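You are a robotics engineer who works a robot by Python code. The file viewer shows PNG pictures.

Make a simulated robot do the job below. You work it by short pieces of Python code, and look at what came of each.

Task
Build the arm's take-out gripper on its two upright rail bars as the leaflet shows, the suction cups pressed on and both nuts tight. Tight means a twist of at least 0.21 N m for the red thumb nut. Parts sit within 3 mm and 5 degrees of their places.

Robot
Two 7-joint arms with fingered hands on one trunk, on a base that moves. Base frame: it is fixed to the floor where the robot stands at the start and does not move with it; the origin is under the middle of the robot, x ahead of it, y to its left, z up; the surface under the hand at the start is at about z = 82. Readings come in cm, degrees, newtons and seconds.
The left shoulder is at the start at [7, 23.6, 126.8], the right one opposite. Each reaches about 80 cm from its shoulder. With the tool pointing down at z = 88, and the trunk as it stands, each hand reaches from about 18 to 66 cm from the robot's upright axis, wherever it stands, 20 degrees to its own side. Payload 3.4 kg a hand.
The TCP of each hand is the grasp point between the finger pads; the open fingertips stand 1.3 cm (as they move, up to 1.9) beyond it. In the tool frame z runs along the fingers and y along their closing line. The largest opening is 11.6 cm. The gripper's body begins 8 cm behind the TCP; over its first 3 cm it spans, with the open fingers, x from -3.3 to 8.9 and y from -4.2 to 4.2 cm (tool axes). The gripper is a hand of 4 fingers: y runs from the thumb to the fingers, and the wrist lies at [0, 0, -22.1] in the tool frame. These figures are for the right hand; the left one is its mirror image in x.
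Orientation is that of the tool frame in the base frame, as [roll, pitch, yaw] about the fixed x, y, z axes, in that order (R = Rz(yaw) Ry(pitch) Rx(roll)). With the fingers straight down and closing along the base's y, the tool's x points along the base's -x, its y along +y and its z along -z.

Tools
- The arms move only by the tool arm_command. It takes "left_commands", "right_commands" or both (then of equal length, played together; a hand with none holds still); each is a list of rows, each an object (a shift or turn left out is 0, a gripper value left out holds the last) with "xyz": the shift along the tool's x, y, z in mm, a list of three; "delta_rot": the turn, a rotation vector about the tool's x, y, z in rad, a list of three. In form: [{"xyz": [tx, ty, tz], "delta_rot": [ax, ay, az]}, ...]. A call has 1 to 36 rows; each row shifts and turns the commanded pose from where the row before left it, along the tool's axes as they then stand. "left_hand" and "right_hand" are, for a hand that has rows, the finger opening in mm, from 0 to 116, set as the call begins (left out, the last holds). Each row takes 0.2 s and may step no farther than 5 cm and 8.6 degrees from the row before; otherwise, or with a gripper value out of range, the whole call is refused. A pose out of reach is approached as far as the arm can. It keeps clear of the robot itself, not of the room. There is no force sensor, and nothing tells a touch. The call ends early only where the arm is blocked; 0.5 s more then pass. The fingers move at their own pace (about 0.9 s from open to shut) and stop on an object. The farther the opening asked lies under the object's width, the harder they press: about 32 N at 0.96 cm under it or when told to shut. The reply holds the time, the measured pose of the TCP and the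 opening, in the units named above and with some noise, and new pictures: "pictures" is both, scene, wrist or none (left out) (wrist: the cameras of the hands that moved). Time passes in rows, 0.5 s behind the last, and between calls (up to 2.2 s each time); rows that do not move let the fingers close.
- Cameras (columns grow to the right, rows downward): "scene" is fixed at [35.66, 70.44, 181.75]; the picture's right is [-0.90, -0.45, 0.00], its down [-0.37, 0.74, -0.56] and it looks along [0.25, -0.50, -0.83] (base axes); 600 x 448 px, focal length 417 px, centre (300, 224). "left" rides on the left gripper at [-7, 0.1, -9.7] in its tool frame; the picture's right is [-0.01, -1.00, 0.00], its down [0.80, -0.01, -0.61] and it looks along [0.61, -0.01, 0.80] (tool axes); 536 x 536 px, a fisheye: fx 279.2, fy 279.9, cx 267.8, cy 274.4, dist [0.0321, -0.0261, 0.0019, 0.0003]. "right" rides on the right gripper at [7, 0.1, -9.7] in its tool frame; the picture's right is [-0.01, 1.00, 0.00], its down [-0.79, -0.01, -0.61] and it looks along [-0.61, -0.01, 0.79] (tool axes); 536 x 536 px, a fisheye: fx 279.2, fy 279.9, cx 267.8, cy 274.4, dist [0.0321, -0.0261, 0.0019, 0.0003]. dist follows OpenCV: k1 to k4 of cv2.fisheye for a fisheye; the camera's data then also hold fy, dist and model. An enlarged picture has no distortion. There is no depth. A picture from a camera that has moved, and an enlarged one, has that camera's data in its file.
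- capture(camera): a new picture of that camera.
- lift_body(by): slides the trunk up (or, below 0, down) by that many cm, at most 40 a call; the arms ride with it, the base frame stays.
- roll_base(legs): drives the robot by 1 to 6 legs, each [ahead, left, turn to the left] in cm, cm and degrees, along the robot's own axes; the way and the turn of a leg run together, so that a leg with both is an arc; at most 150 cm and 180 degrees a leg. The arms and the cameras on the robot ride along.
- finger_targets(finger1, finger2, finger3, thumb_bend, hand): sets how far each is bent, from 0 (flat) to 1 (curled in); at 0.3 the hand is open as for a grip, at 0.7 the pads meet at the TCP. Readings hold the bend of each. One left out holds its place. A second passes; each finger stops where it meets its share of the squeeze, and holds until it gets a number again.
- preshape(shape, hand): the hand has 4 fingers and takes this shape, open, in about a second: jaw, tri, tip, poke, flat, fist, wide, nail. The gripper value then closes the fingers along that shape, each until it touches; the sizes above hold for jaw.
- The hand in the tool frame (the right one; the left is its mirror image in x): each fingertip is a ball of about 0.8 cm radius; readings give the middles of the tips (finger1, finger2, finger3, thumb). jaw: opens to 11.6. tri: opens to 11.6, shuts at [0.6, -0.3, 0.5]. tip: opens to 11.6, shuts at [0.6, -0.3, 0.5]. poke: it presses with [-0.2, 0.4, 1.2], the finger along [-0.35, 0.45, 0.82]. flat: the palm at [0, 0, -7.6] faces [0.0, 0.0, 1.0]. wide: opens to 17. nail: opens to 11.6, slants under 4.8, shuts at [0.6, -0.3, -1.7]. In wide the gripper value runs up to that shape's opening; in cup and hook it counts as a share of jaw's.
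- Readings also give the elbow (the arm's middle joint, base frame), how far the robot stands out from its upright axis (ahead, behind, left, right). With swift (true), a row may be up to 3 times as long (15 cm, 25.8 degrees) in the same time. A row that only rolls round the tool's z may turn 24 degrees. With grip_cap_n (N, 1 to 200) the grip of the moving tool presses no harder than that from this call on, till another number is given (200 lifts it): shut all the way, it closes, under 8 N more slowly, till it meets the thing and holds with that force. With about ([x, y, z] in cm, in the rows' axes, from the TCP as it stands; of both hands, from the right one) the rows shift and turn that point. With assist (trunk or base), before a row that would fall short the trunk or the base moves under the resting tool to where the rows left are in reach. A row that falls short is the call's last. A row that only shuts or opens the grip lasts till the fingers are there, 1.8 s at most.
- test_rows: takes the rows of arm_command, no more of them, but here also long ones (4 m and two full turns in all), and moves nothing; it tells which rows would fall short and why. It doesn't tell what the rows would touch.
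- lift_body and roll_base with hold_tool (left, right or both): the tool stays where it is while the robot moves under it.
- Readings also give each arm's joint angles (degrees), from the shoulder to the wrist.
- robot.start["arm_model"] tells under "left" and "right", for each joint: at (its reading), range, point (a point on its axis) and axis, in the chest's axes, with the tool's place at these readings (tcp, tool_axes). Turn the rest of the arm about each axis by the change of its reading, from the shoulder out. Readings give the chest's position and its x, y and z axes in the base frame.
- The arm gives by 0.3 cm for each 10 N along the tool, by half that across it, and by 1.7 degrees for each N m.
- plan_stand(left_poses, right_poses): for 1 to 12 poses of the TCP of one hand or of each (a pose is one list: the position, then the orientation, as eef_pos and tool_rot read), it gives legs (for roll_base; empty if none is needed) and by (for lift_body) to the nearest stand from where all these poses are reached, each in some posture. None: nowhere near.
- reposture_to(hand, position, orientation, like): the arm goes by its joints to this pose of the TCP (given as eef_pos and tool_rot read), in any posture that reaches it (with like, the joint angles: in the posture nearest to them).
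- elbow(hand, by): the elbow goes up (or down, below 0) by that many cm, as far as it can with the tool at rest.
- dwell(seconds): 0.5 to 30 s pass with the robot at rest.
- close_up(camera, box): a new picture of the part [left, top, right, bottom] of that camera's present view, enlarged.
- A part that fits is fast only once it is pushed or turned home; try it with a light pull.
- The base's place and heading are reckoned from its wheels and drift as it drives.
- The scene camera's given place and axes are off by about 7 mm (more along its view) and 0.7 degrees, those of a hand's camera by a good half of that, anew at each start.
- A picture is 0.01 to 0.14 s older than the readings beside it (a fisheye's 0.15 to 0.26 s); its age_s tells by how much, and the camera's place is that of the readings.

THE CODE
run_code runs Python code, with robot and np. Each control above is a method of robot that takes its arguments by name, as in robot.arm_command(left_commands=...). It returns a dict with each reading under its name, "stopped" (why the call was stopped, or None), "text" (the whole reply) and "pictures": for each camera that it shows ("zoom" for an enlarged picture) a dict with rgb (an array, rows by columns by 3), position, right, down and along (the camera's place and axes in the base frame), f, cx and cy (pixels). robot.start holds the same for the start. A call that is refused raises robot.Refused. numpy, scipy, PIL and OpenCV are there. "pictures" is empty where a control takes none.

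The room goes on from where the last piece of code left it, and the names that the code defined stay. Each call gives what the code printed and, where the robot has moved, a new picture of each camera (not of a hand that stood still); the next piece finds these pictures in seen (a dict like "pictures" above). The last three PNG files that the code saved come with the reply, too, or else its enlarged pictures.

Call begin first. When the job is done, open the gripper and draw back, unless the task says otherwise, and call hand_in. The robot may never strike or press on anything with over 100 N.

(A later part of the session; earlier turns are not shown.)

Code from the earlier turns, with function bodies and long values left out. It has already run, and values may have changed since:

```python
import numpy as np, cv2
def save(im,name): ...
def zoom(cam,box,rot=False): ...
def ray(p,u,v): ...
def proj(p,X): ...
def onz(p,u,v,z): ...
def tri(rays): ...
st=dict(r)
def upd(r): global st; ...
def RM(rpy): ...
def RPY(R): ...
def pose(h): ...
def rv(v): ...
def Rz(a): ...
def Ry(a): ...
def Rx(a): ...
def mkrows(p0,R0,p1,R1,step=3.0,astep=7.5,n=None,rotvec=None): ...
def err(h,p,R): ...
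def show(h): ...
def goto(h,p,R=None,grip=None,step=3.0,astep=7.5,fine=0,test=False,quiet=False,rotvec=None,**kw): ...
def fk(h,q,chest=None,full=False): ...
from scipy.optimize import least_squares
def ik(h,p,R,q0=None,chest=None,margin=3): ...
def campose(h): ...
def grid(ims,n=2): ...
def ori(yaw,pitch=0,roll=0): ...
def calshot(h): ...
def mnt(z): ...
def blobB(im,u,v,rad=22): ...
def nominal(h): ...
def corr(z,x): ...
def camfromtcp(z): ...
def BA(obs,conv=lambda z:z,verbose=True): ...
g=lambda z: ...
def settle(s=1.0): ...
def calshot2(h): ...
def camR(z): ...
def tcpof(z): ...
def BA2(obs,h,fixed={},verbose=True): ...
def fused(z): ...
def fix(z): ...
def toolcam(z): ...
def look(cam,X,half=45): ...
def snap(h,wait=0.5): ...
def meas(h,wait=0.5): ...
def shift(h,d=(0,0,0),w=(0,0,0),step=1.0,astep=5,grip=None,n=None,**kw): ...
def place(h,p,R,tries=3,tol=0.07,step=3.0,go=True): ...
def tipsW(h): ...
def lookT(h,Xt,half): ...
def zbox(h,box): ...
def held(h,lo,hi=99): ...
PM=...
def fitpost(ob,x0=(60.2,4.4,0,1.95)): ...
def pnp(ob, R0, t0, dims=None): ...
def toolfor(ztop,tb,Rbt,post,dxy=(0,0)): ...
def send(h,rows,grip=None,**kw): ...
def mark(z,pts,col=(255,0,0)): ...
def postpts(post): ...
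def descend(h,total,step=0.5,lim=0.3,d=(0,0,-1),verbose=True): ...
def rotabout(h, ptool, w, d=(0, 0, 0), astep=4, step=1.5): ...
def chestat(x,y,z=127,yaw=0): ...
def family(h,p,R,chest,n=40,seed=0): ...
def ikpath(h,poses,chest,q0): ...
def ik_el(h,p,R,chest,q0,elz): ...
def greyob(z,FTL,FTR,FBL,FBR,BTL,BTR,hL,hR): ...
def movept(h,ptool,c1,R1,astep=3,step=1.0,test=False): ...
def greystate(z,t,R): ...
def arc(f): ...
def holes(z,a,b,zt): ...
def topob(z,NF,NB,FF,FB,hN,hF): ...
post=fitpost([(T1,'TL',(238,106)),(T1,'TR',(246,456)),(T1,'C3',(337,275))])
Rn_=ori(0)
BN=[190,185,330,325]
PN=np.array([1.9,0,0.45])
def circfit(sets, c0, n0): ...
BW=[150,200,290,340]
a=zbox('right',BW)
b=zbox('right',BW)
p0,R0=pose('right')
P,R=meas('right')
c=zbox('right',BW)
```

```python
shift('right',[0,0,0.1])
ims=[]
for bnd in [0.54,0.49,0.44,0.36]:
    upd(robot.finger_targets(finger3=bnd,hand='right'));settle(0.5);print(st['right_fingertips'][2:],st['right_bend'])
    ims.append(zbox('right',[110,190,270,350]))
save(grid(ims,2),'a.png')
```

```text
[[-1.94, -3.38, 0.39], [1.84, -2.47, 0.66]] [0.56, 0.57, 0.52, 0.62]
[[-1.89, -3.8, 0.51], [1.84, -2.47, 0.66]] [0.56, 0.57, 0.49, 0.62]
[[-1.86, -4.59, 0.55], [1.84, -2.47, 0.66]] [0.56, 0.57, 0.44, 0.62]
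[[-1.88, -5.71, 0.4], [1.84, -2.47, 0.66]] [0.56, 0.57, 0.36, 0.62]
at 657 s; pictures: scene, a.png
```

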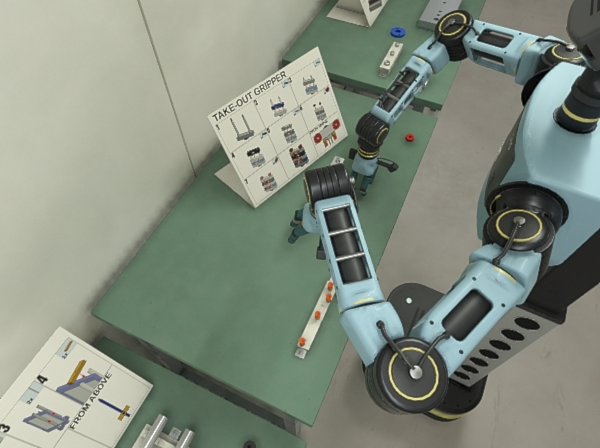

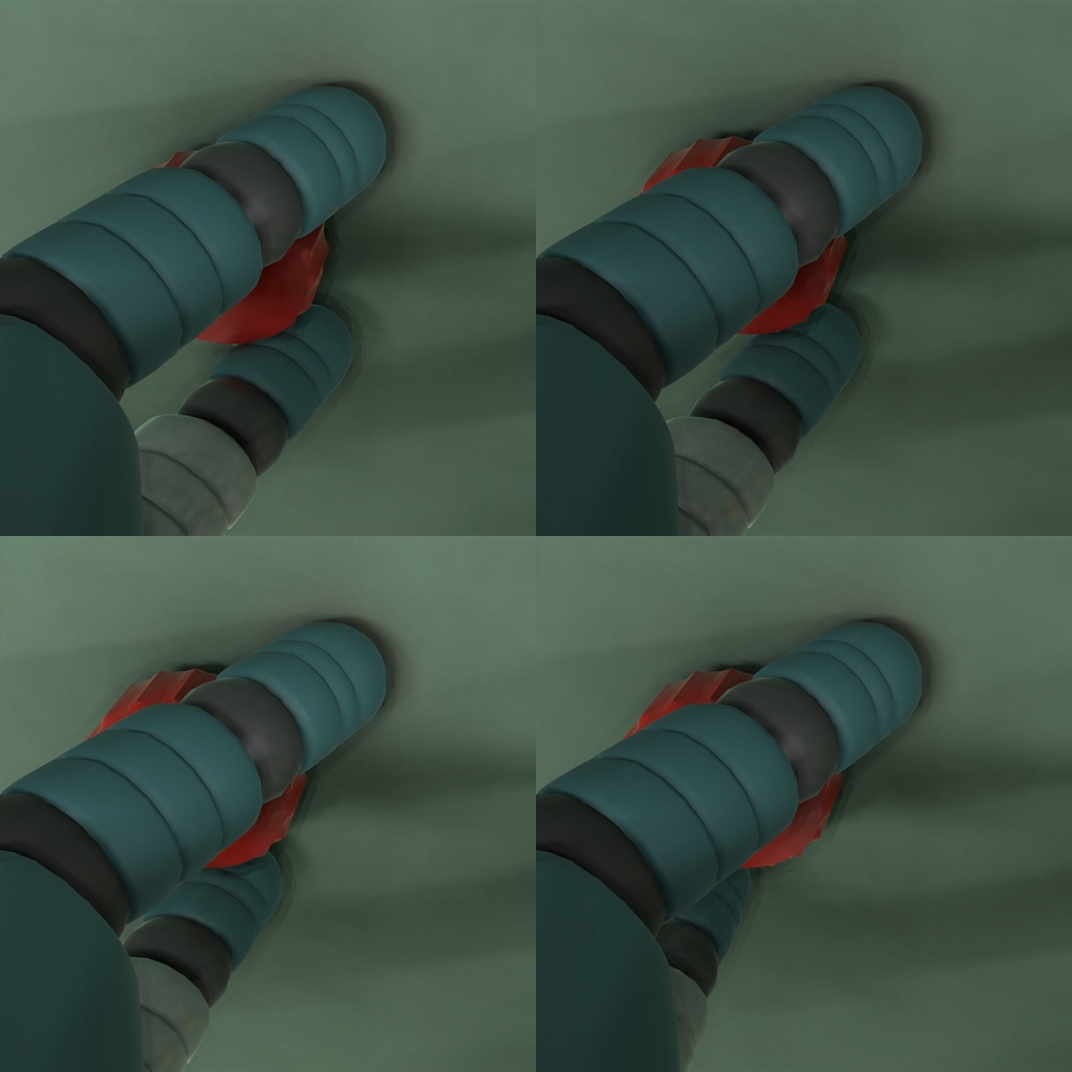

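```python
shift('right',[0,0,3],step=0.4);settle(0.5)
a=snap('right',0)
send('right',[{'xyz':[0,0,0]}]*3,grip=44)
goto('right',[56,-13.5,87],Rn_);settle()
n3=look('right',[54.3,-13.5,83.6],60);save(grid([a,n3]),'a.png')
```

```text
goto right err [0.02 0.13 0.15] [ 0.1 -0.2 -0.1] q [85.1, 40.9, -116.8, 102.8, 78.7, -61.9, -24.2] w 4.38
at 662 s; pictures: scene, right, a.png
```

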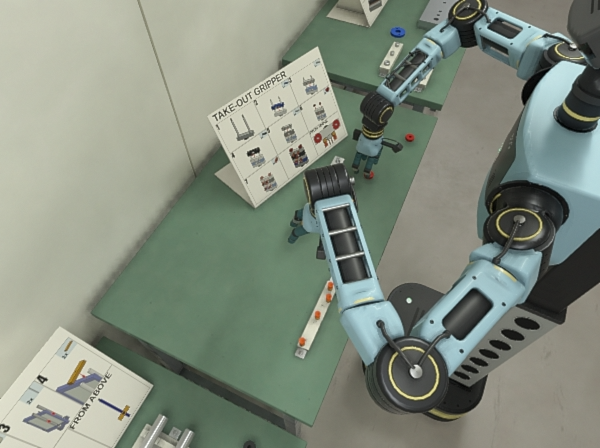

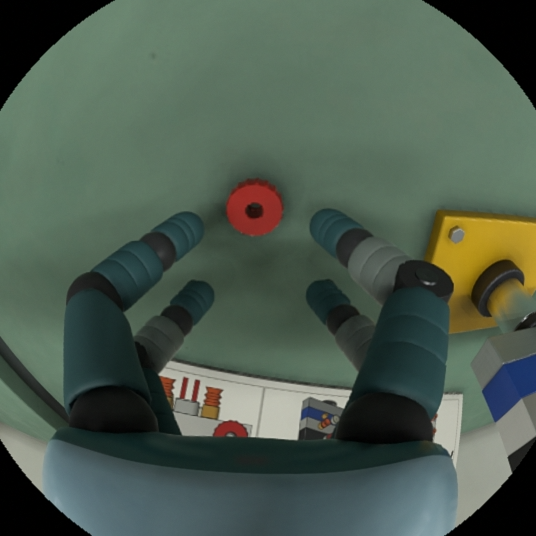

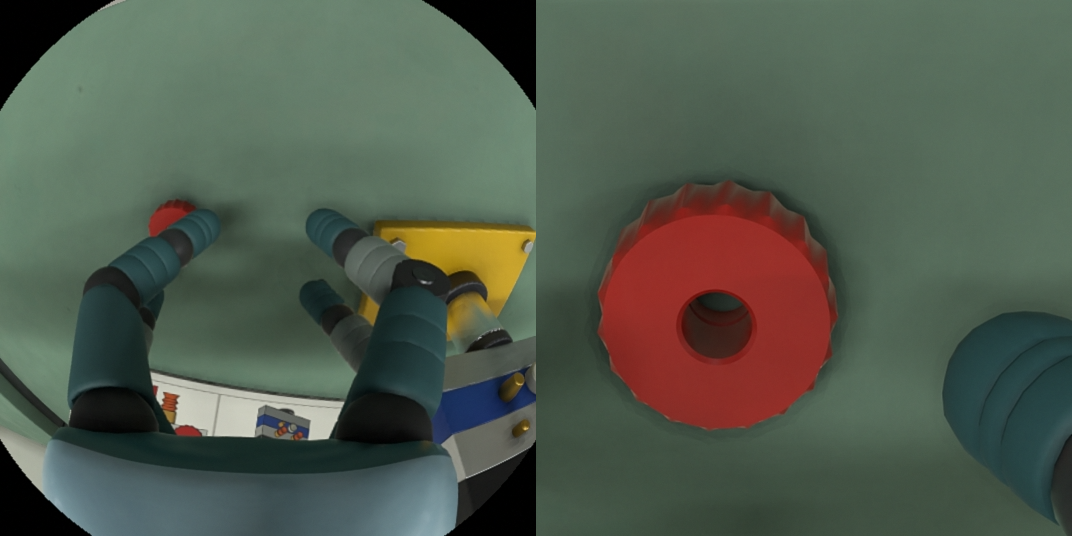

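```python
Nc=onz(n3,181,326,83.67);print(Nc)
Pg=np.array([Nc[0],Nc[1],83.2])-Rn_@PN
place('right',Pg+[0,0,1.8],Rn_,tol=0.15,tries=1)
place('right',Pg,Rn_,step=0.7,tol=0.07)
BN=[190,165,330,305]
a=zbox('right',BN)
tc=toolcam(a)
save(mark(tc,[[1.9,0,-0.02],[1.9,0,0.45],[1.9,3,0.45],[1.9,-3,0.45]],(0,255,0)),'a.png')
```

```text
[ 54.599 -13.85   83.67 ]
place right err [-0.026 -0.046 -0.079] [-0.076  0.194 -0.014] q [83.2, 40.0, -117.1, 100.4, 77.5, -60.2, -24.8]
place right err [ 0.096 -0.008 -0.083] [-0.122 -0.236  0.345] q [82.2, 38.6, -118.6, 98.0, 78.0, -57.9, -25.2]
at 670 s; pictures: scene, right, a.png
```

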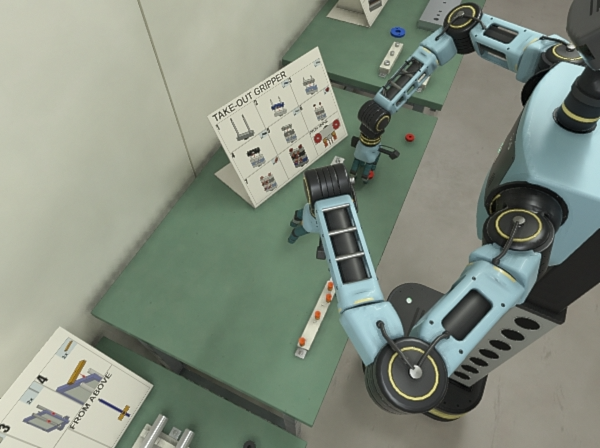

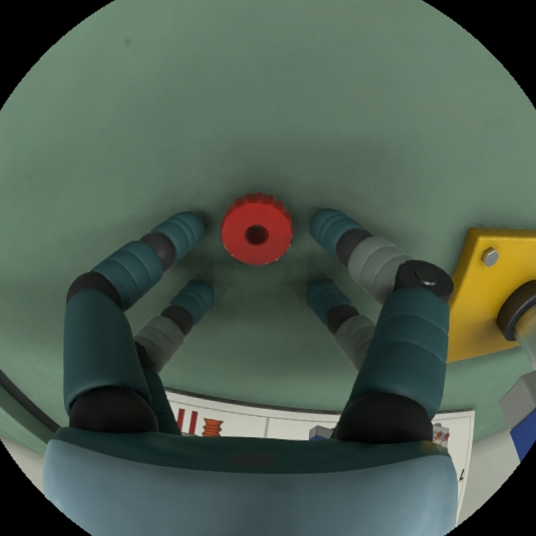

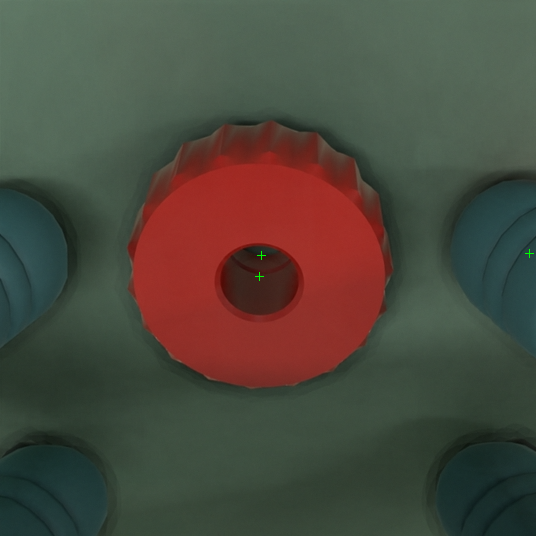

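```python
print(st['right_shape'])
send('right',[{'xyz':[0,0,0]}]*2,grip=36)
send('right',[{'xyz':[0,0,0]}],grip=0,grip_cap_n=15);settle();print(st['right_fingertips'],st['right_grip_width'])
a=zbox('right',BN)
shift('right',[0,0,0.7],step=0.3);settle(1)
b=zbox('right',BN);print(st['right_fingertips'],st['right_grip_width'])
settle(6)
c=zbox('right',BN);print(st['right_fingertips'],st['right_grip_width'])
save(grid([a,b,c],3),'a.png')
```

```text
tip
[[1.95, 1.84, 0.42], [-1.91, 0.42, 0.35], [-1.94, -0.66, 0.42], [1.82, -2.05, 0.36]] 1.63
[[1.95, 1.84, 0.42], [-1.91, 0.42, 0.35], [-1.94, -0.66, 0.42], [1.82, -2.05, 0.36]] 1.63
[[1.95, 1.84, 0.42], [-1.91, 0.42, 0.35], [-1.94, -0.66, 0.42], [1.82, -2.05, 0.36]] 1.63
at 681 s; pictures: scene, right, a.png
```

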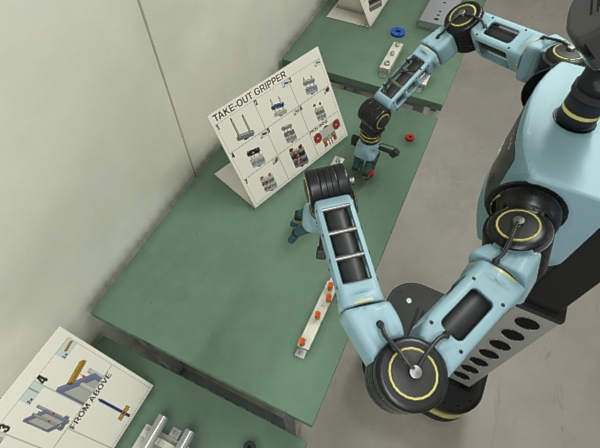

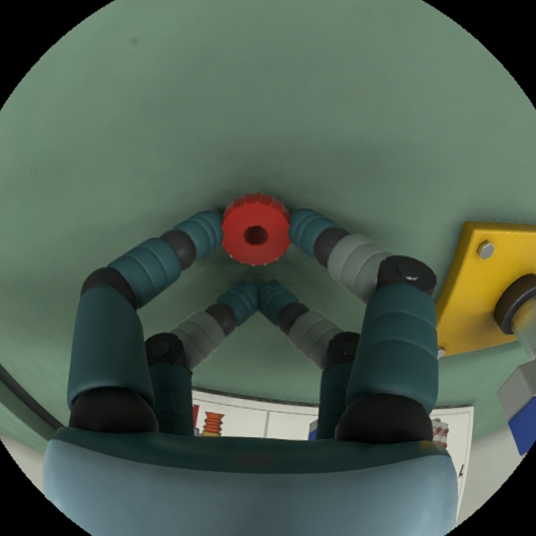

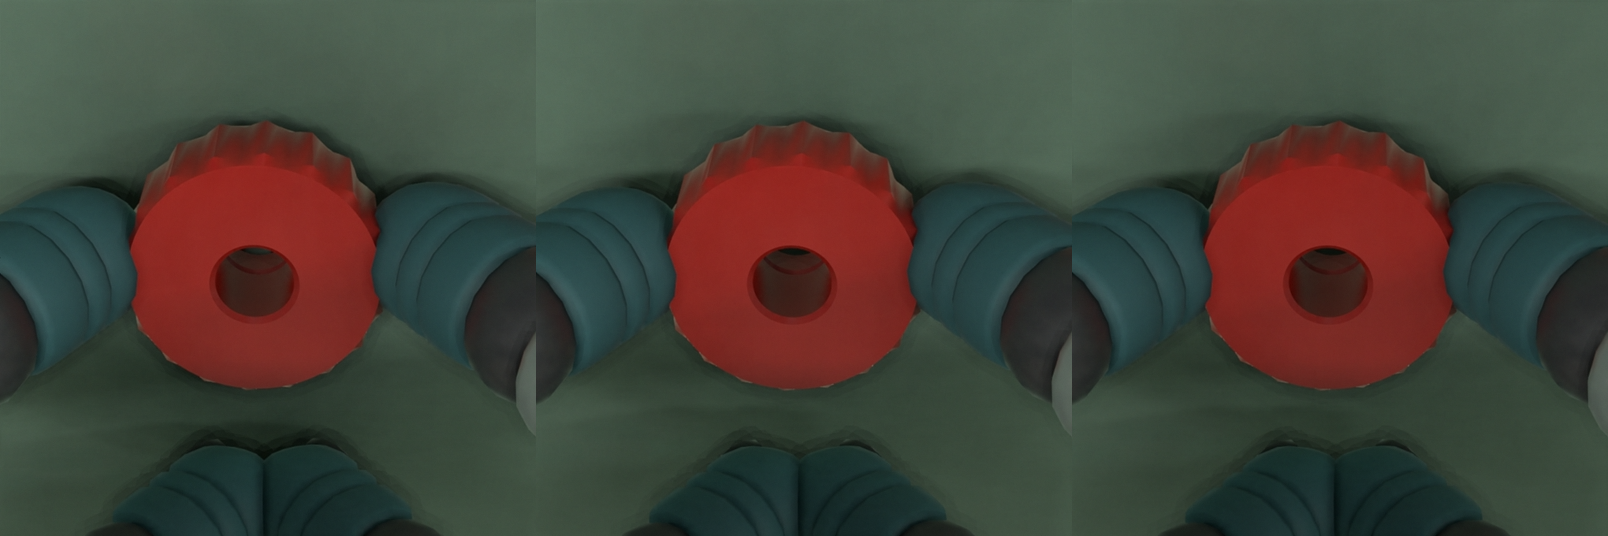

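```python
tn=onz(toolcam(c),256,284,0.0);print(tn)
circfit([(toolcam(c),1.385,0,[(133,262),(152,213),(200,178),(256,166),(315,180),(360,220),(377,262),(370,325),(330,370),(258,388),(185,368),(143,320)]),(toolcam(c),0.5,0,[(211,284),(256,245),(301,284),(256,324)])],tn,[0,0,-1])
TRw=np.array(post[:3])+Rz(2.1)@np.array(PM['TR']);TLw=np.array(post[:3])+Rz(2.1)@np.array(PM['TL']);print(TRw,TLw)
shift('right',[0,0,4],step=1);held('right',1.2)
goto('right',[54,-12,106],ori(50),step=1.5,astep=5);held('right',1.2)
R1=ori(100);P1=TRw+[0,0,1.6+0.6]-R1@tn
goto('right',P1+[0,0,2],R1,step=1.5,astep=5);held('right',1.2)
place('right',P1,R1,step=1,tol=0.08)
a=zbox('right',BN);b=zbox('right',[160,170,360,370]);za=look('left',TRw+[0,0,0.5],30)
save(grid([a,mark(b,[TRw,TLw]),za],3),'a.png')
```

```text
[ 1.794 -0.047  0.   ]
centre [ 1.651 -0.06   0.221] normal [ 0.032 -0.007 -0.999] rms 0.008443030264326155
[ 60.208   0.575 102.039] [ 59.914   8.57  102.039]
goto right err [ 0.01 -0.09 -0.08] [-0.077  0.064 -0.2  ] q [105.6, 47.9, -104.5, 118.3, 97.8, -82.6, -71.4] w 1.63
goto right err [-0.05   0.073 -0.031] [0.261 0.249 0.199] q [100.0, 15.8, -99.2, 88.1, 99.4, -84.1, -118.5] w 1.63
place right err [-0.016  0.011 -0.056] [-0.003  0.222 -0.207] q [99.0, 15.9, -101.1, 88.5, 98.7, -81.5, -118.9]
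at 693 s; pictures: scene, right, a.png
```

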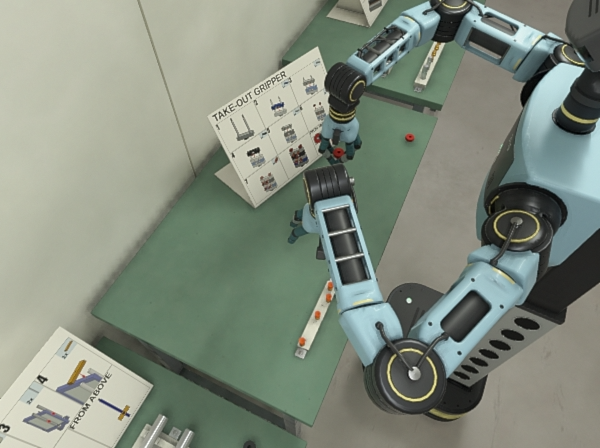

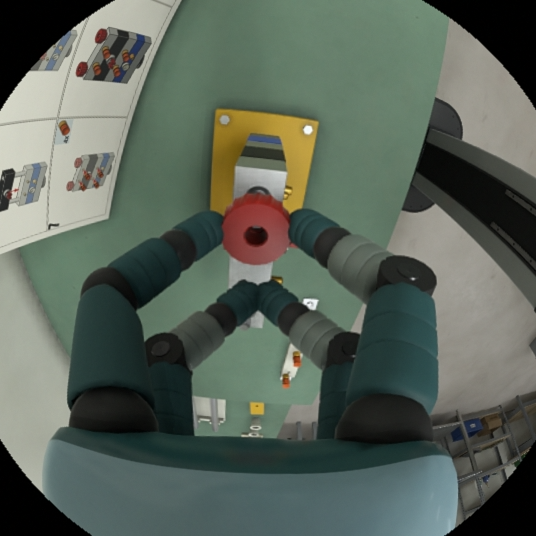

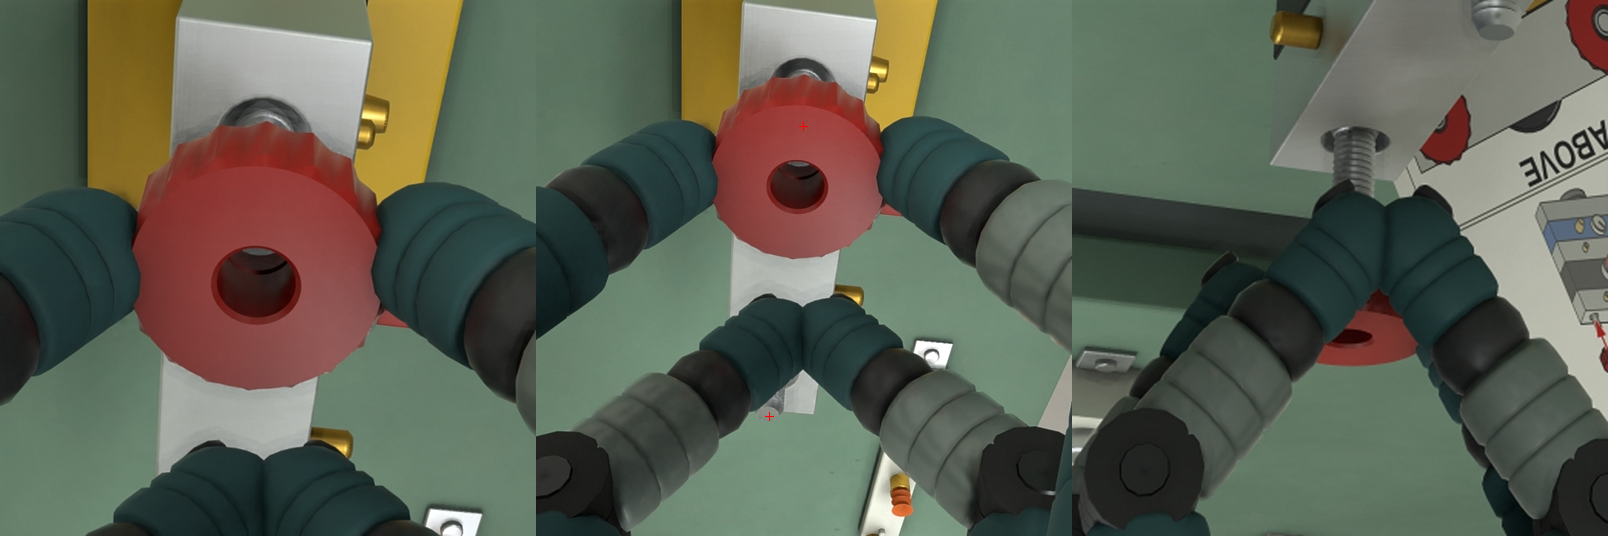

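```python
ZT=100.55
PM.update({'TRB':(1.25,-5.5,ZT),'TRF':(-1.25,-5.5,ZT),'TLF':(-1.25,5.5,ZT),'TLB':(1.25,5.5,ZT)})
zp=look('right',[60.1,-1.5,83.5],70)
pp=fitpost([(a,'TRB',(177,15)),(a,'TRF',(371,41)),(b,'TLF',(278,413)),(b,'TL',(233,411))])
S_=np.array(pp[:3])+Rz(pp[3])@np.array(PM['TR']);N_=a['P']+a['R']@np.array([1.76,-0.05,0.06]);print(S_,N_,S_-N_)
save(mark(zp,postpts(pp)),'a.png')
```

```text
post [60.123  4.393  0.002  2.575] res [ 1.175  0.581 -0.505 -0.89  -1.298 -0.897 -0.183  1.381  0.019  2.083]
[ 60.303   0.397 102.052] [ 60.227   0.599 104.236] [ 0.075 -0.203 -2.185]
at 693 s; pictures: a.png
```

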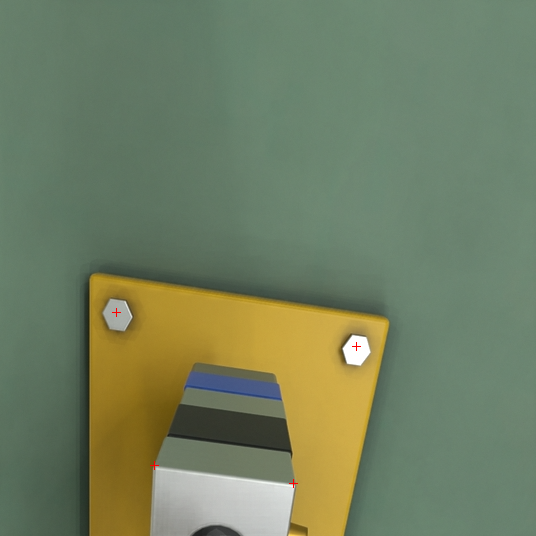

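```python
shift('right',[0.07,-0.17,0]);settle(0.5)
ims=[]
for i in range(3):
    shift('right',[0,0,-0.35],step=0.12);settle(0.5)
    z=zbox('right',BN);print(z['P'],RPY(z['R']));ims.append(z)
save(grid(ims,3),'a.png')
```

```text
[ 59.848   2.031 103.921] [-179.815    0.067  -79.814]
[ 59.908   2.23  103.607] [-179.776   -0.007  -79.82 ]
[ 59.975   2.106 103.297] [-179.822    0.002  -79.843]
at 698 s; pictures: scene, right, a.png
```

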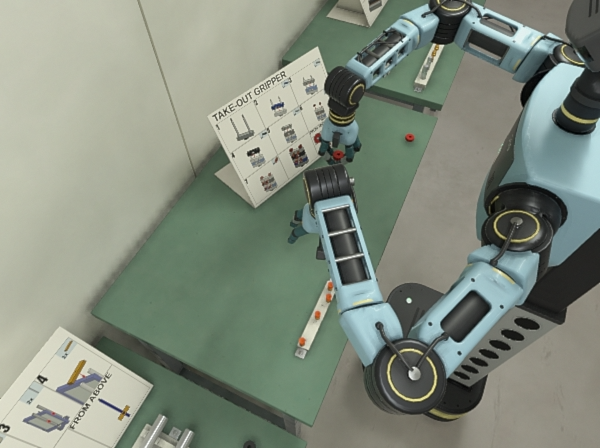

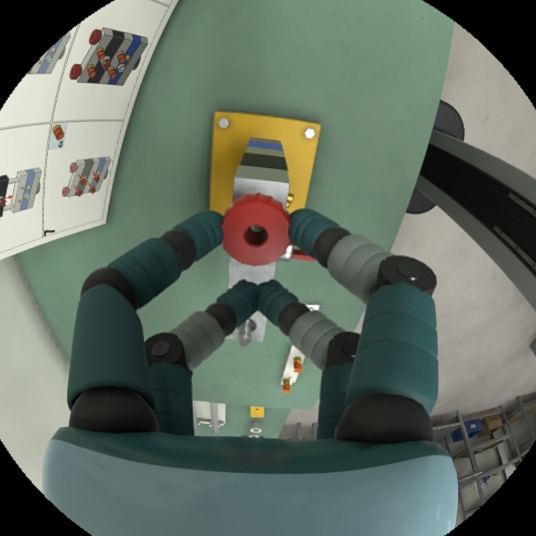

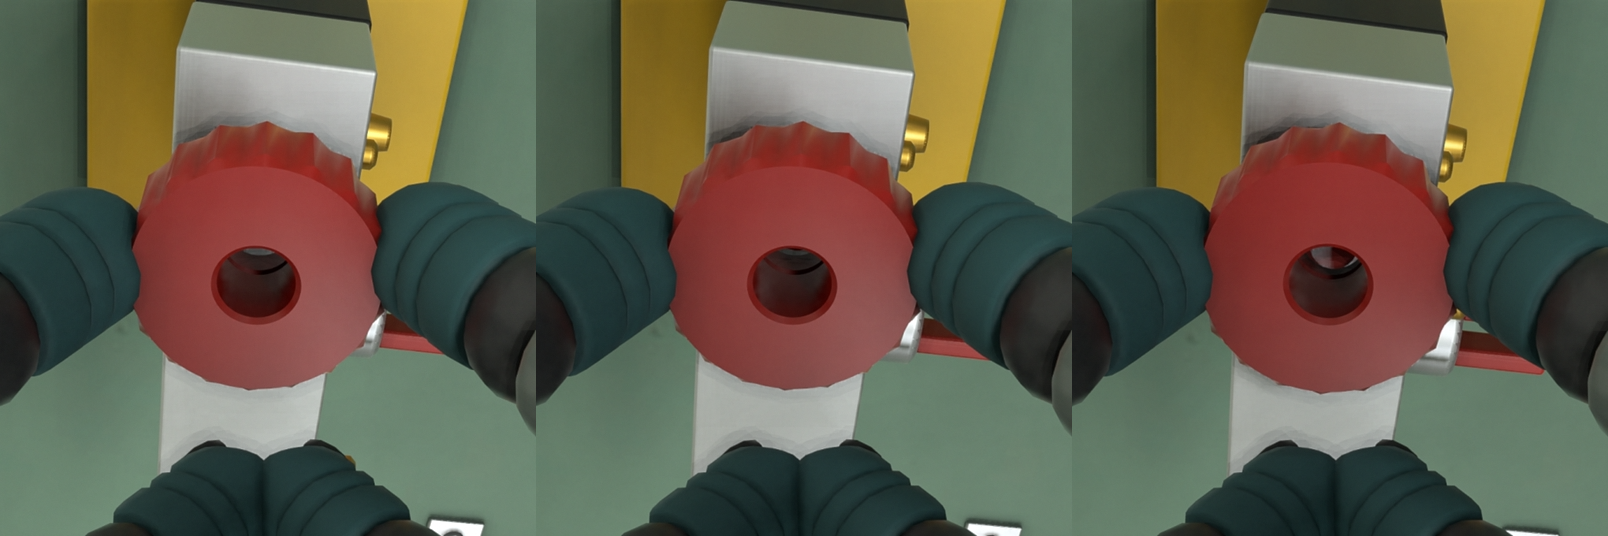

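```python
ims=[]
for i in range(3):
    shift('right',[0,0,-0.17],step=0.1);settle(0.5)
    z=zbox('right',BN);print(z['P'],RPY(z['R']));ims.append(z)
save(grid(ims,3),'a.png')
```

```text
[ 59.97    2.106 103.297] [-179.822    0.002  -79.843]
[ 59.939   2.139 102.95 ] [-179.758    0.036  -79.827]
[ 59.905   2.17  102.921] [-179.804    0.055  -79.839]
at 701 s; pictures: scene, right, a.png
```

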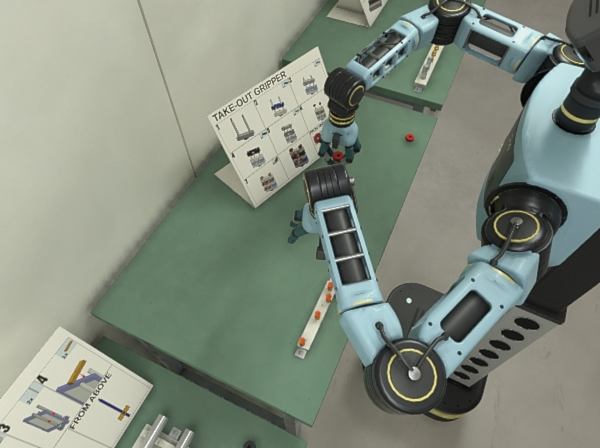

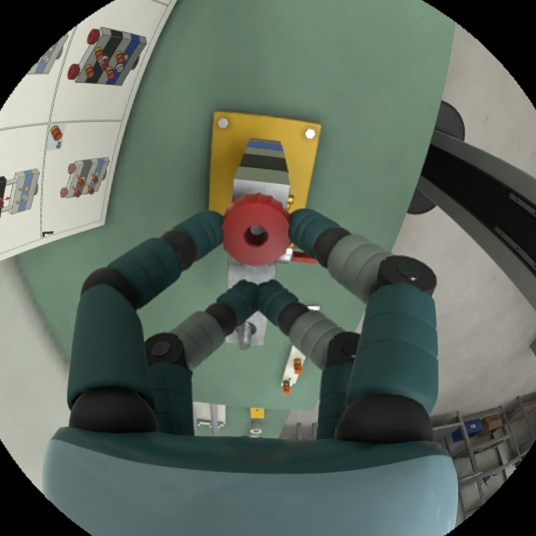

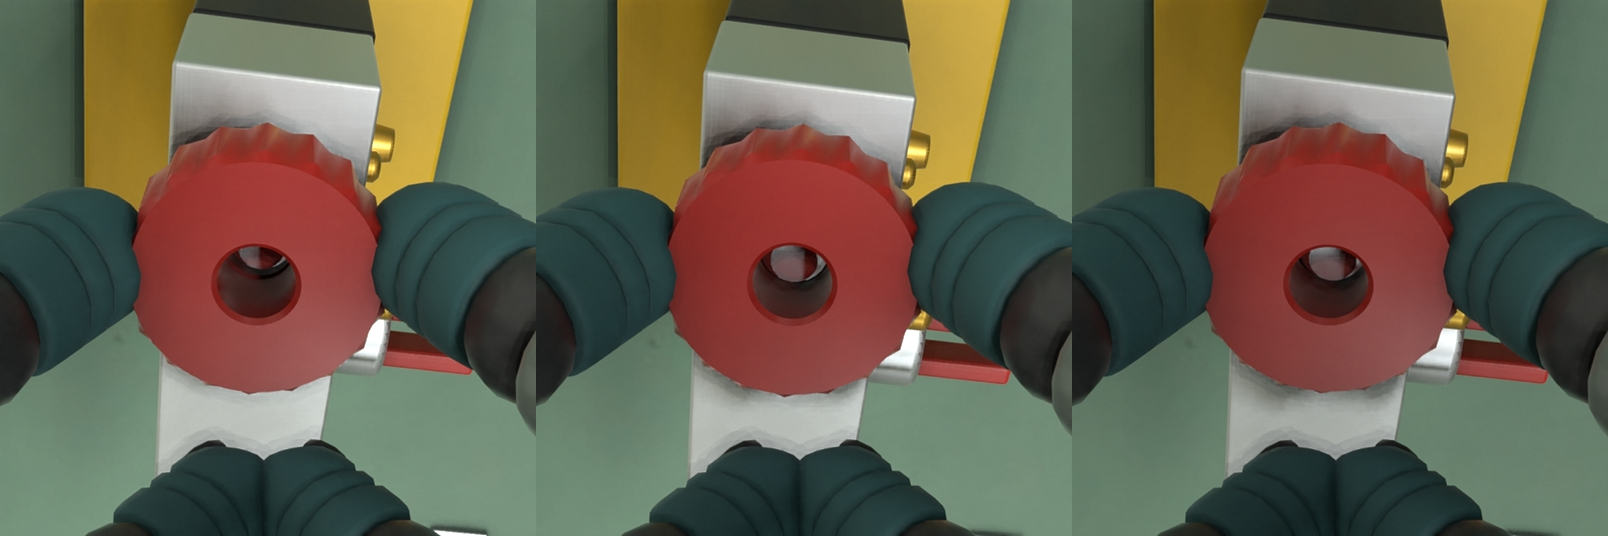

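```python
ims=[]
for i in range(2):
    shift('right',[0,0,-0.17],step=0.1);settle(0.5)
    z=zbox('right',BN);print(z['P'],RPY(z['R']),st['right_fingertips']);ims.append(z)
ims.append(look('left',TRw+[0,0,-0.5],25))
save(grid(ims,3),'a.png')
```

```text
[ 59.924   2.205 102.706] [-179.809    0.063  -79.734] [[1.95, 1.84, 0.42], [-1.91, 0.42, 0.35], [-1.94, -0.66, 0.42], [1.82, -2.05, 0.36]]
[ 59.917   2.192 102.645] [-179.791   -0.034  -79.735] [[1.95, 1.84, 0.42], [-1.91, 0.42, 0.35], [-1.94, -0.66, 0.42], [1.82, -2.05, 0.36]]
at 704 s; pictures: scene, a.png
```

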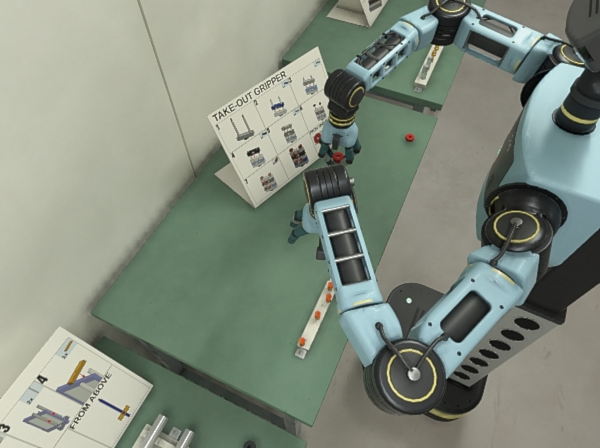

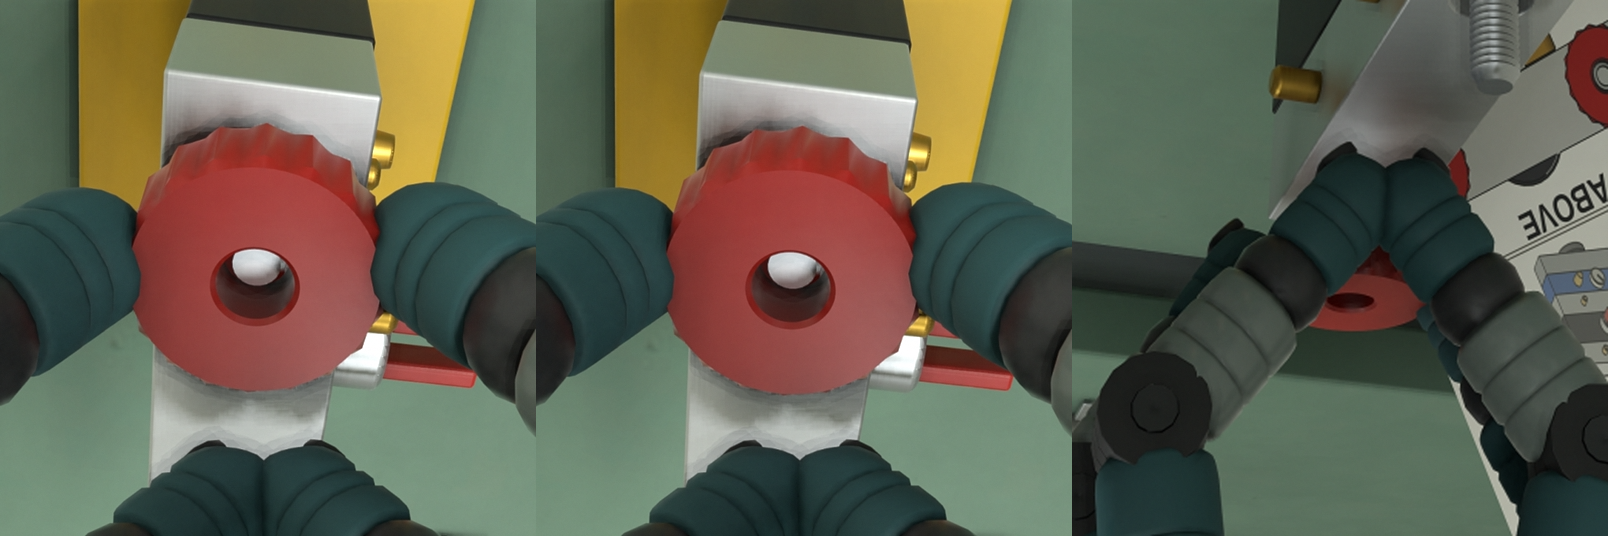

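```python
def turn(h,deg,about,dz=0.0,astep=8.0,**kw):
    n=int(np.ceil(abs(deg)/astep))
    rows=[{'xyz':[0,0,dz*10/n],'delta_rot':[0,0,float(np.radians(deg/n))]}]*n
    return send(h,rows,about=[float(x) for x in about],**kw)
AB=np.array([1.78,-0.06,0])
ims=[]
for i in range(3):
    turn('right',90,AB,0.03);settle(0.5)
    z=zbox('right',BN);print(z['P']+z['R']@AB,RPY(z['R']),st['right_joint angles'][6],st['right_fingertips']);ims.append(z)
save(grid(ims,3),'a.png')
```

```text
[ 60.213   0.476 102.522] [ 179.872    0.164 -170.029] -33.7 [[1.95, 1.84, 0.42], [-1.91, 0.42, 0.35], [-1.94, -0.66, 0.42], [1.82, -2.05, 0.36]]
[ 60.24    0.632 102.543] [-179.913   -0.319  100.302] 56.8 [[1.95, 1.84, 0.42], [-1.91, 0.42, 0.35], [-1.94, -0.66, 0.42], [1.82, -2.05, 0.36]]
[ 60.335   0.495 102.549] [-179.841    0.045   10.214] 150.0 [[1.87, 1.81, 0.33], [-1.91, 0.42, 0.35], [-1.94, -0.66, 0.42], [1.89, -2.08, 0.42]]
at 714 s; pictures: scene, right, a.png
```

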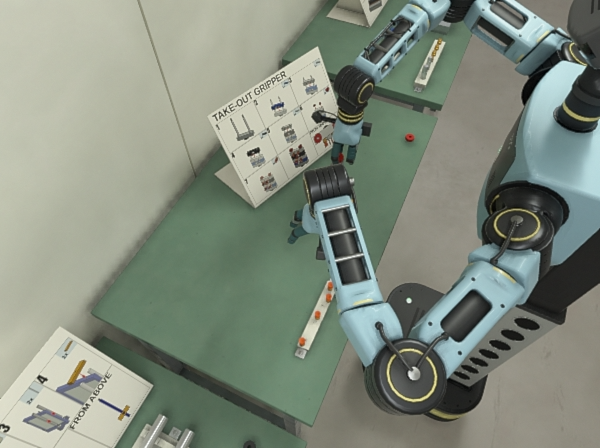

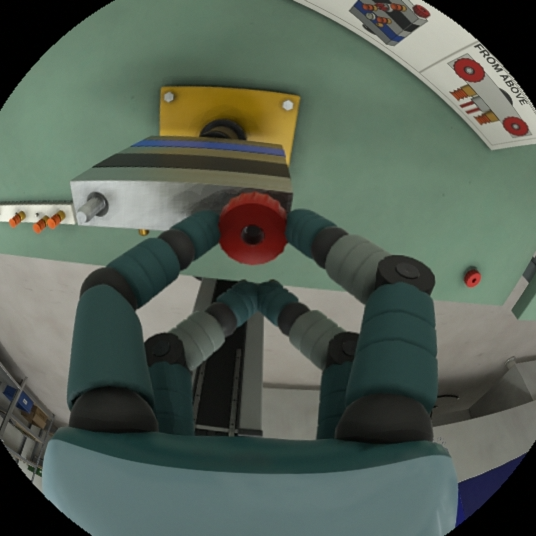

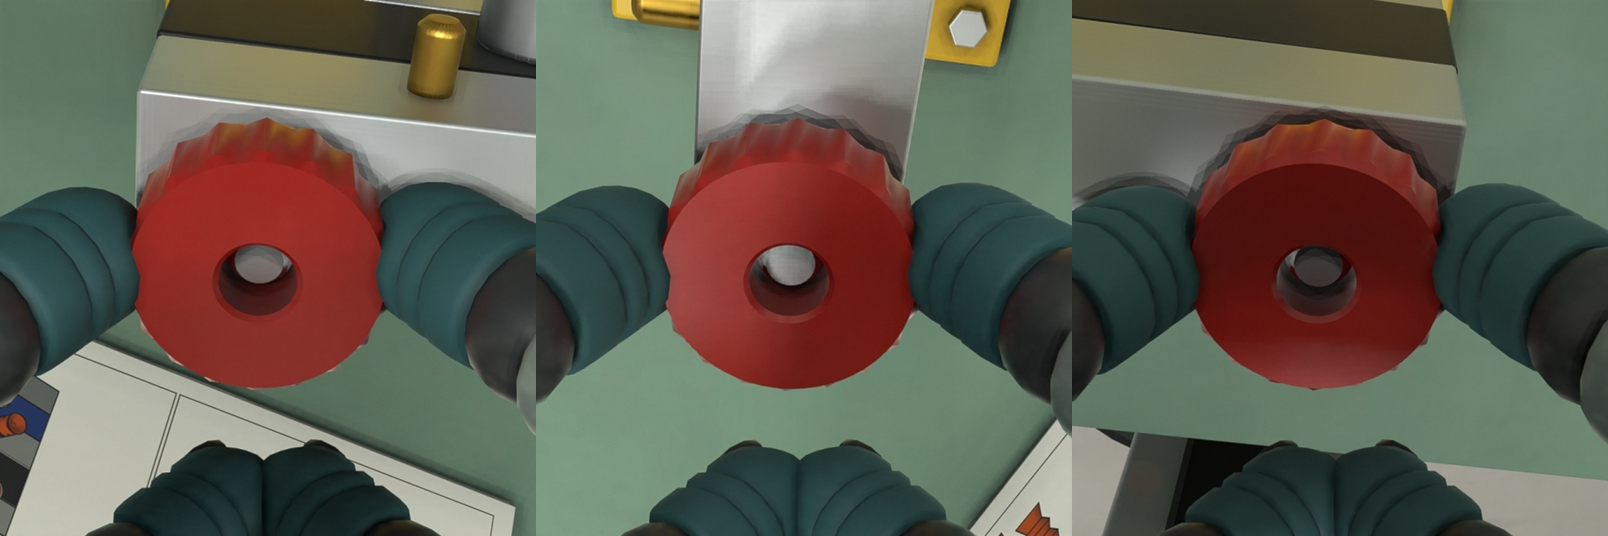

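```python
Z0={'xyz':[0,0,0]}
send('right',[Z0]*4,grip=44);settle(0.5);print(st['right_fingertips'])
a=zbox('right',BN)
turn('right',-310,AB,0,astep=8.5);settle(0.5)
b=zbox('right',BN);print(b['P']+b['R']@AB,RPY(b['R']),st['right_joint angles'][6])
za=look('left',TRw+[0,0,-0.5],25)
save(grid([a,b,za],3),'a.png')
```

```text
[[1.94, 2.96, 0.43], [-1.94, 2.92, 0.5], [-1.85, -2.98, 0.56], [1.93, -2.98, 0.35]]
[ 60.399   0.436 102.427] [-179.706   -0.029  -39.748] -157.2
at 725 s; pictures: scene, right, a.png
```

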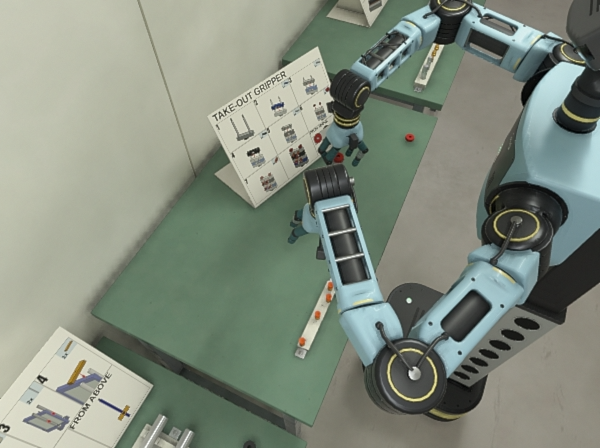

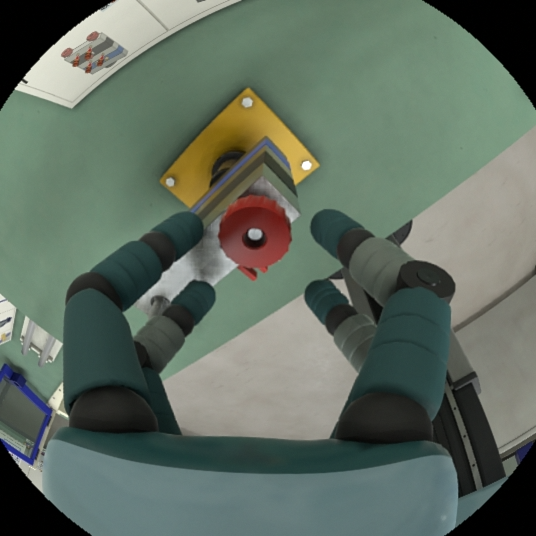

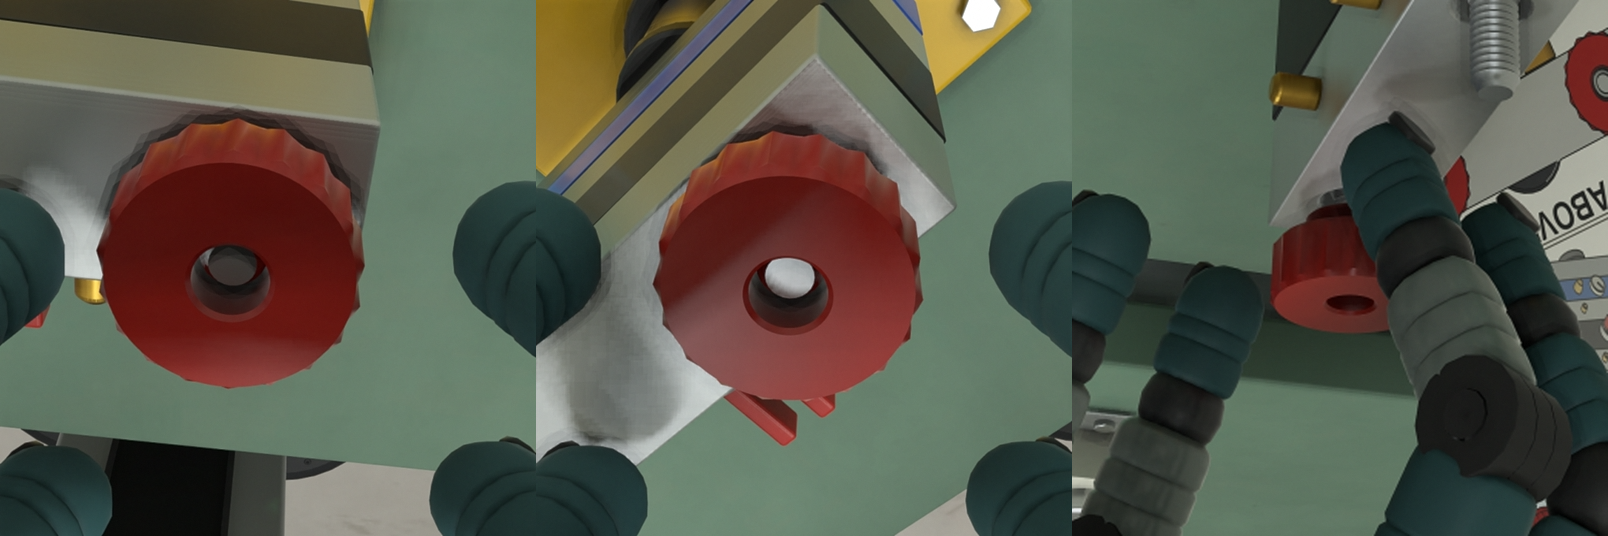

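```python
AB=np.array([1.88,0.0,0])
def stroke(h,S,ztop,cap=15,yaw0=140,segs=(104,104,104),back=True,show_=True,dz=0.035):
    R=ori(yaw0);P=np.array([S[0],S[1],ztop+0.03])-R@AB
    place(h,P,R,step=0.5,tol=0.1,tries=2)
    ims=[zbox(h,BN)]
    send(h,[Z0]*2,grip=36);send(h,[Z0],grip=0,grip_cap_n=cap);settle(0.5)
    ims.append(zbox(h,BN));print(st[h+'_fingertips'])
    for s in segs:
        r=turn(h,s,AB,dz*s/104);settle(0.5)
        z=zbox(h,BN);ims.append(z);c=z['P']+z['R']@AB;print(c,RPY(z['R']),st[h+'_joint angles'][6],st[h+'_fingertips'][0],st[h+'_fingertips'][3])
        if r.get('stopped'): break
    send(h,[Z0]*4,grip=44);settle(0.5);ims.append(zbox(h,BN))
    if back: turn(h,-sum(segs),AB,0,astep=8.5)
    return ims
SR=np.array([60.27,0.5])
ims=stroke('right',SR,102.45)
save(grid(ims,3),'a.png')
```

```text
place right err [-0.007  0.002  0.059] [-0.011  0.037 -0.258] q [96.1, 17.9, -101.1, 91.9, 95.4, -80.5, -157.1]
[[1.94, 2.31, 0.42], [-1.86, 0.92, 0.51], [-1.9, -0.6, 0.44], [1.87, -2.36, 0.49]]
[ 60.147   0.48  102.455] [-179.766    0.434 -143.854] -58.4 [1.86, 2.01, 0.4] [1.76, -2.0, 0.36]
[ 60.272   0.574 102.423] [179.962   0.225 111.744] 45.4 [1.86, 2.01, 0.4] [1.76, -2.0, 0.36]
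[ 60.272   0.546 102.339] [-179.991   -0.11     8.305] 152.6 [1.83, 1.85, 0.19] [1.84, -2.09, 0.35]
at 753 s; pictures: scene, a.png
```

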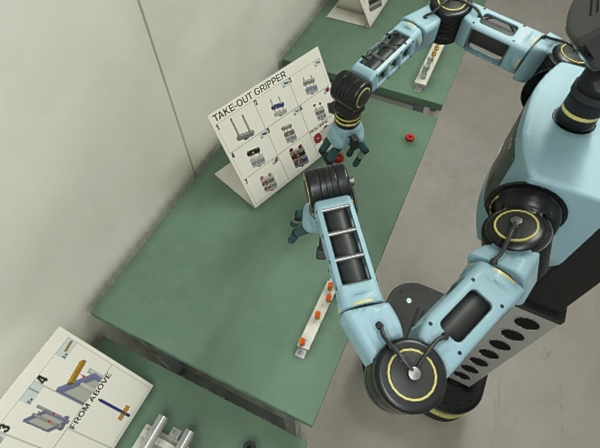

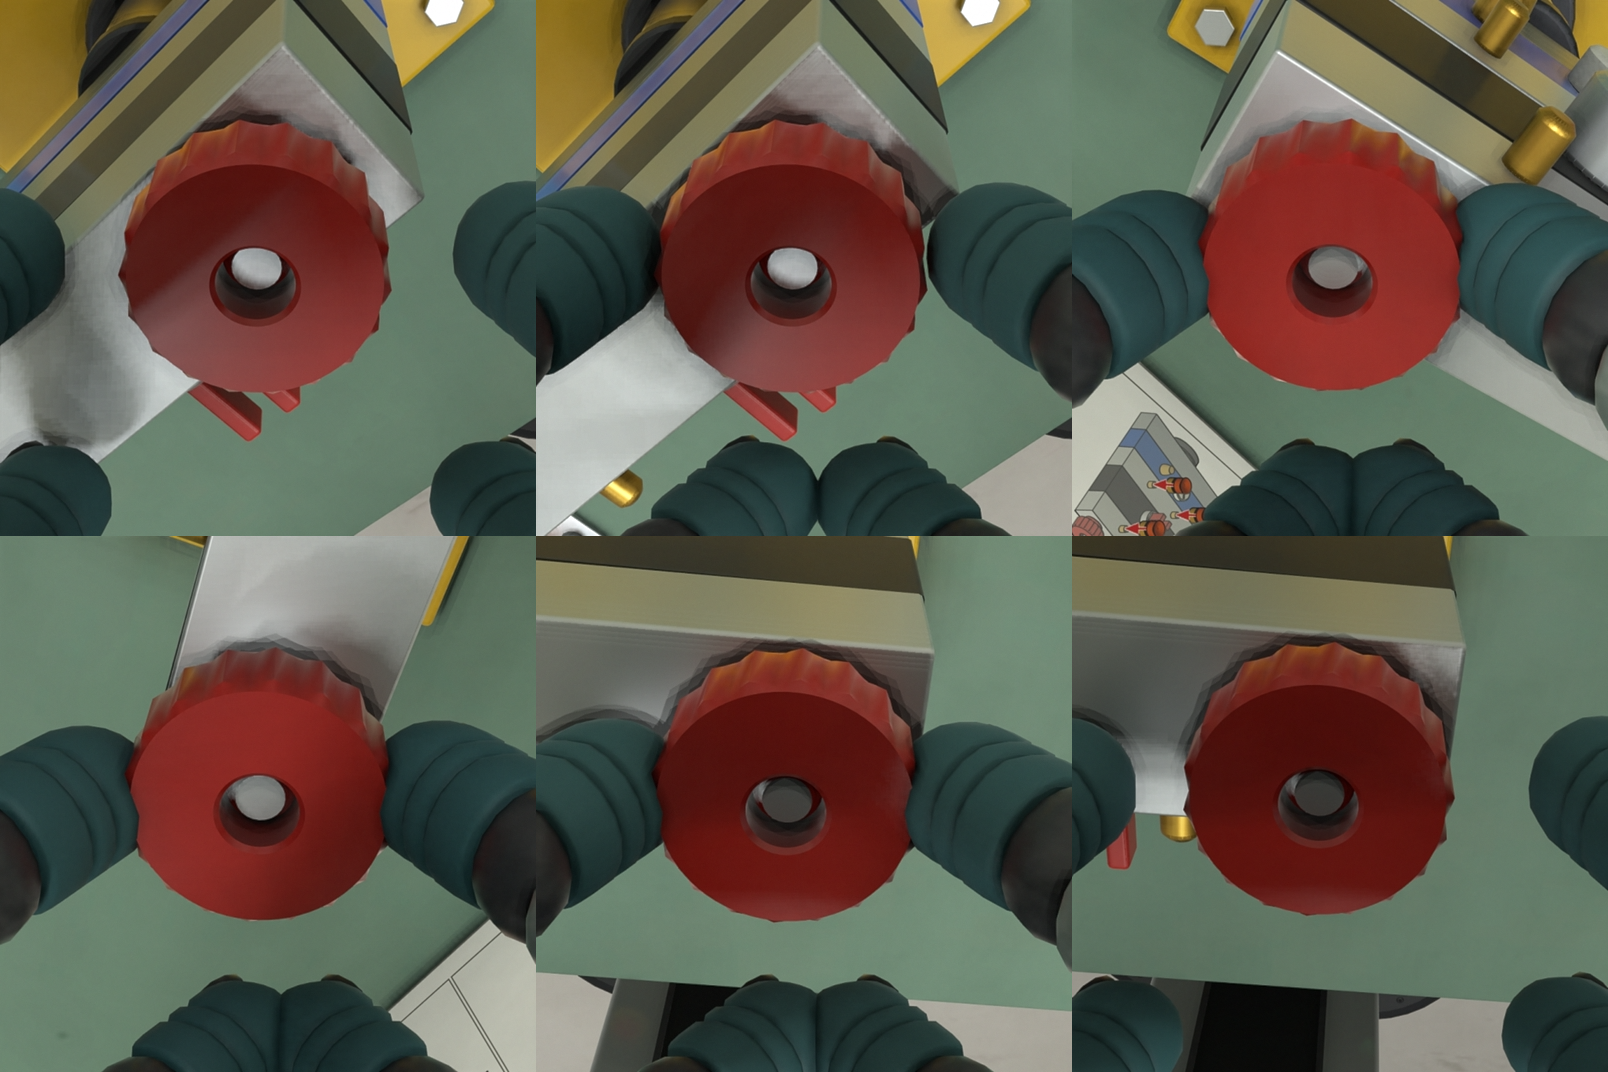

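```python
def stroke(h,S,ztop,cap=15,yaw0=140,segs=(104,104,104),back=True,dz=0.035):
    R=ori(yaw0);P=np.array([S[0],S[1],ztop+0.03])-R@AB
    place(h,P,R,step=0.5,tol=0.1,tries=2)
    ims=[zbox(h,BN)]
    send(h,[Z0]*2,grip=36);send(h,[Z0],grip=0,grip_cap_n=cap);settle(2.0)
    ims.append(zbox(h,BN));print(st[h+'_fingertips'])
    for s in segs:
        r=turn(h,s,AB,dz*s/104);settle(0.5)
        z=zbox(h,BN);ims.append(z);c=z['P']+z['R']@AB;print(c,RPY(z['R']),st[h+'_joint angles'][6],st[h+'_fingertips'][0],st[h+'_fingertips'][3])
        if r.get('stopped'): break
    send(h,[Z0]*4,grip=44);settle(0.5);ims.append(zbox(h,BN))
    if back: turn(h,-sum(segs),AB,0,astep=8.5)
    return ims
ims=stroke('right',SR,102.33)
save(grid(ims,3),'a.png')
```

```text
place right err [-0.064  0.045  0.151] [-0.101 -0.061 -0.37 ] q [96.1, 17.9, -101.1, 91.6, 95.6, -80.5, -157.4]
[[1.87, 1.93, 0.52], [-1.94, 0.56, 0.38], [-1.9, -0.61, 0.36], [1.92, -2.0, 0.39]]
[ 60.228   0.454 102.19 ] [ 179.924   -0.238 -144.018] -59.0 [1.87, 1.93, 0.52] [1.87, -1.83, 0.45]
[ 60.243   0.614 102.277] [-179.811    0.18   112.133] 45.0 [1.87, 1.93, 0.52] [1.79, -2.05, 0.4]
[ 60.297   0.464 102.302] [179.737   0.177   8.356] 152.4 [1.87, 1.93, 0.52] [1.88, -2.18, 0.49]
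at 784 s; pictures: scene, a.png
```

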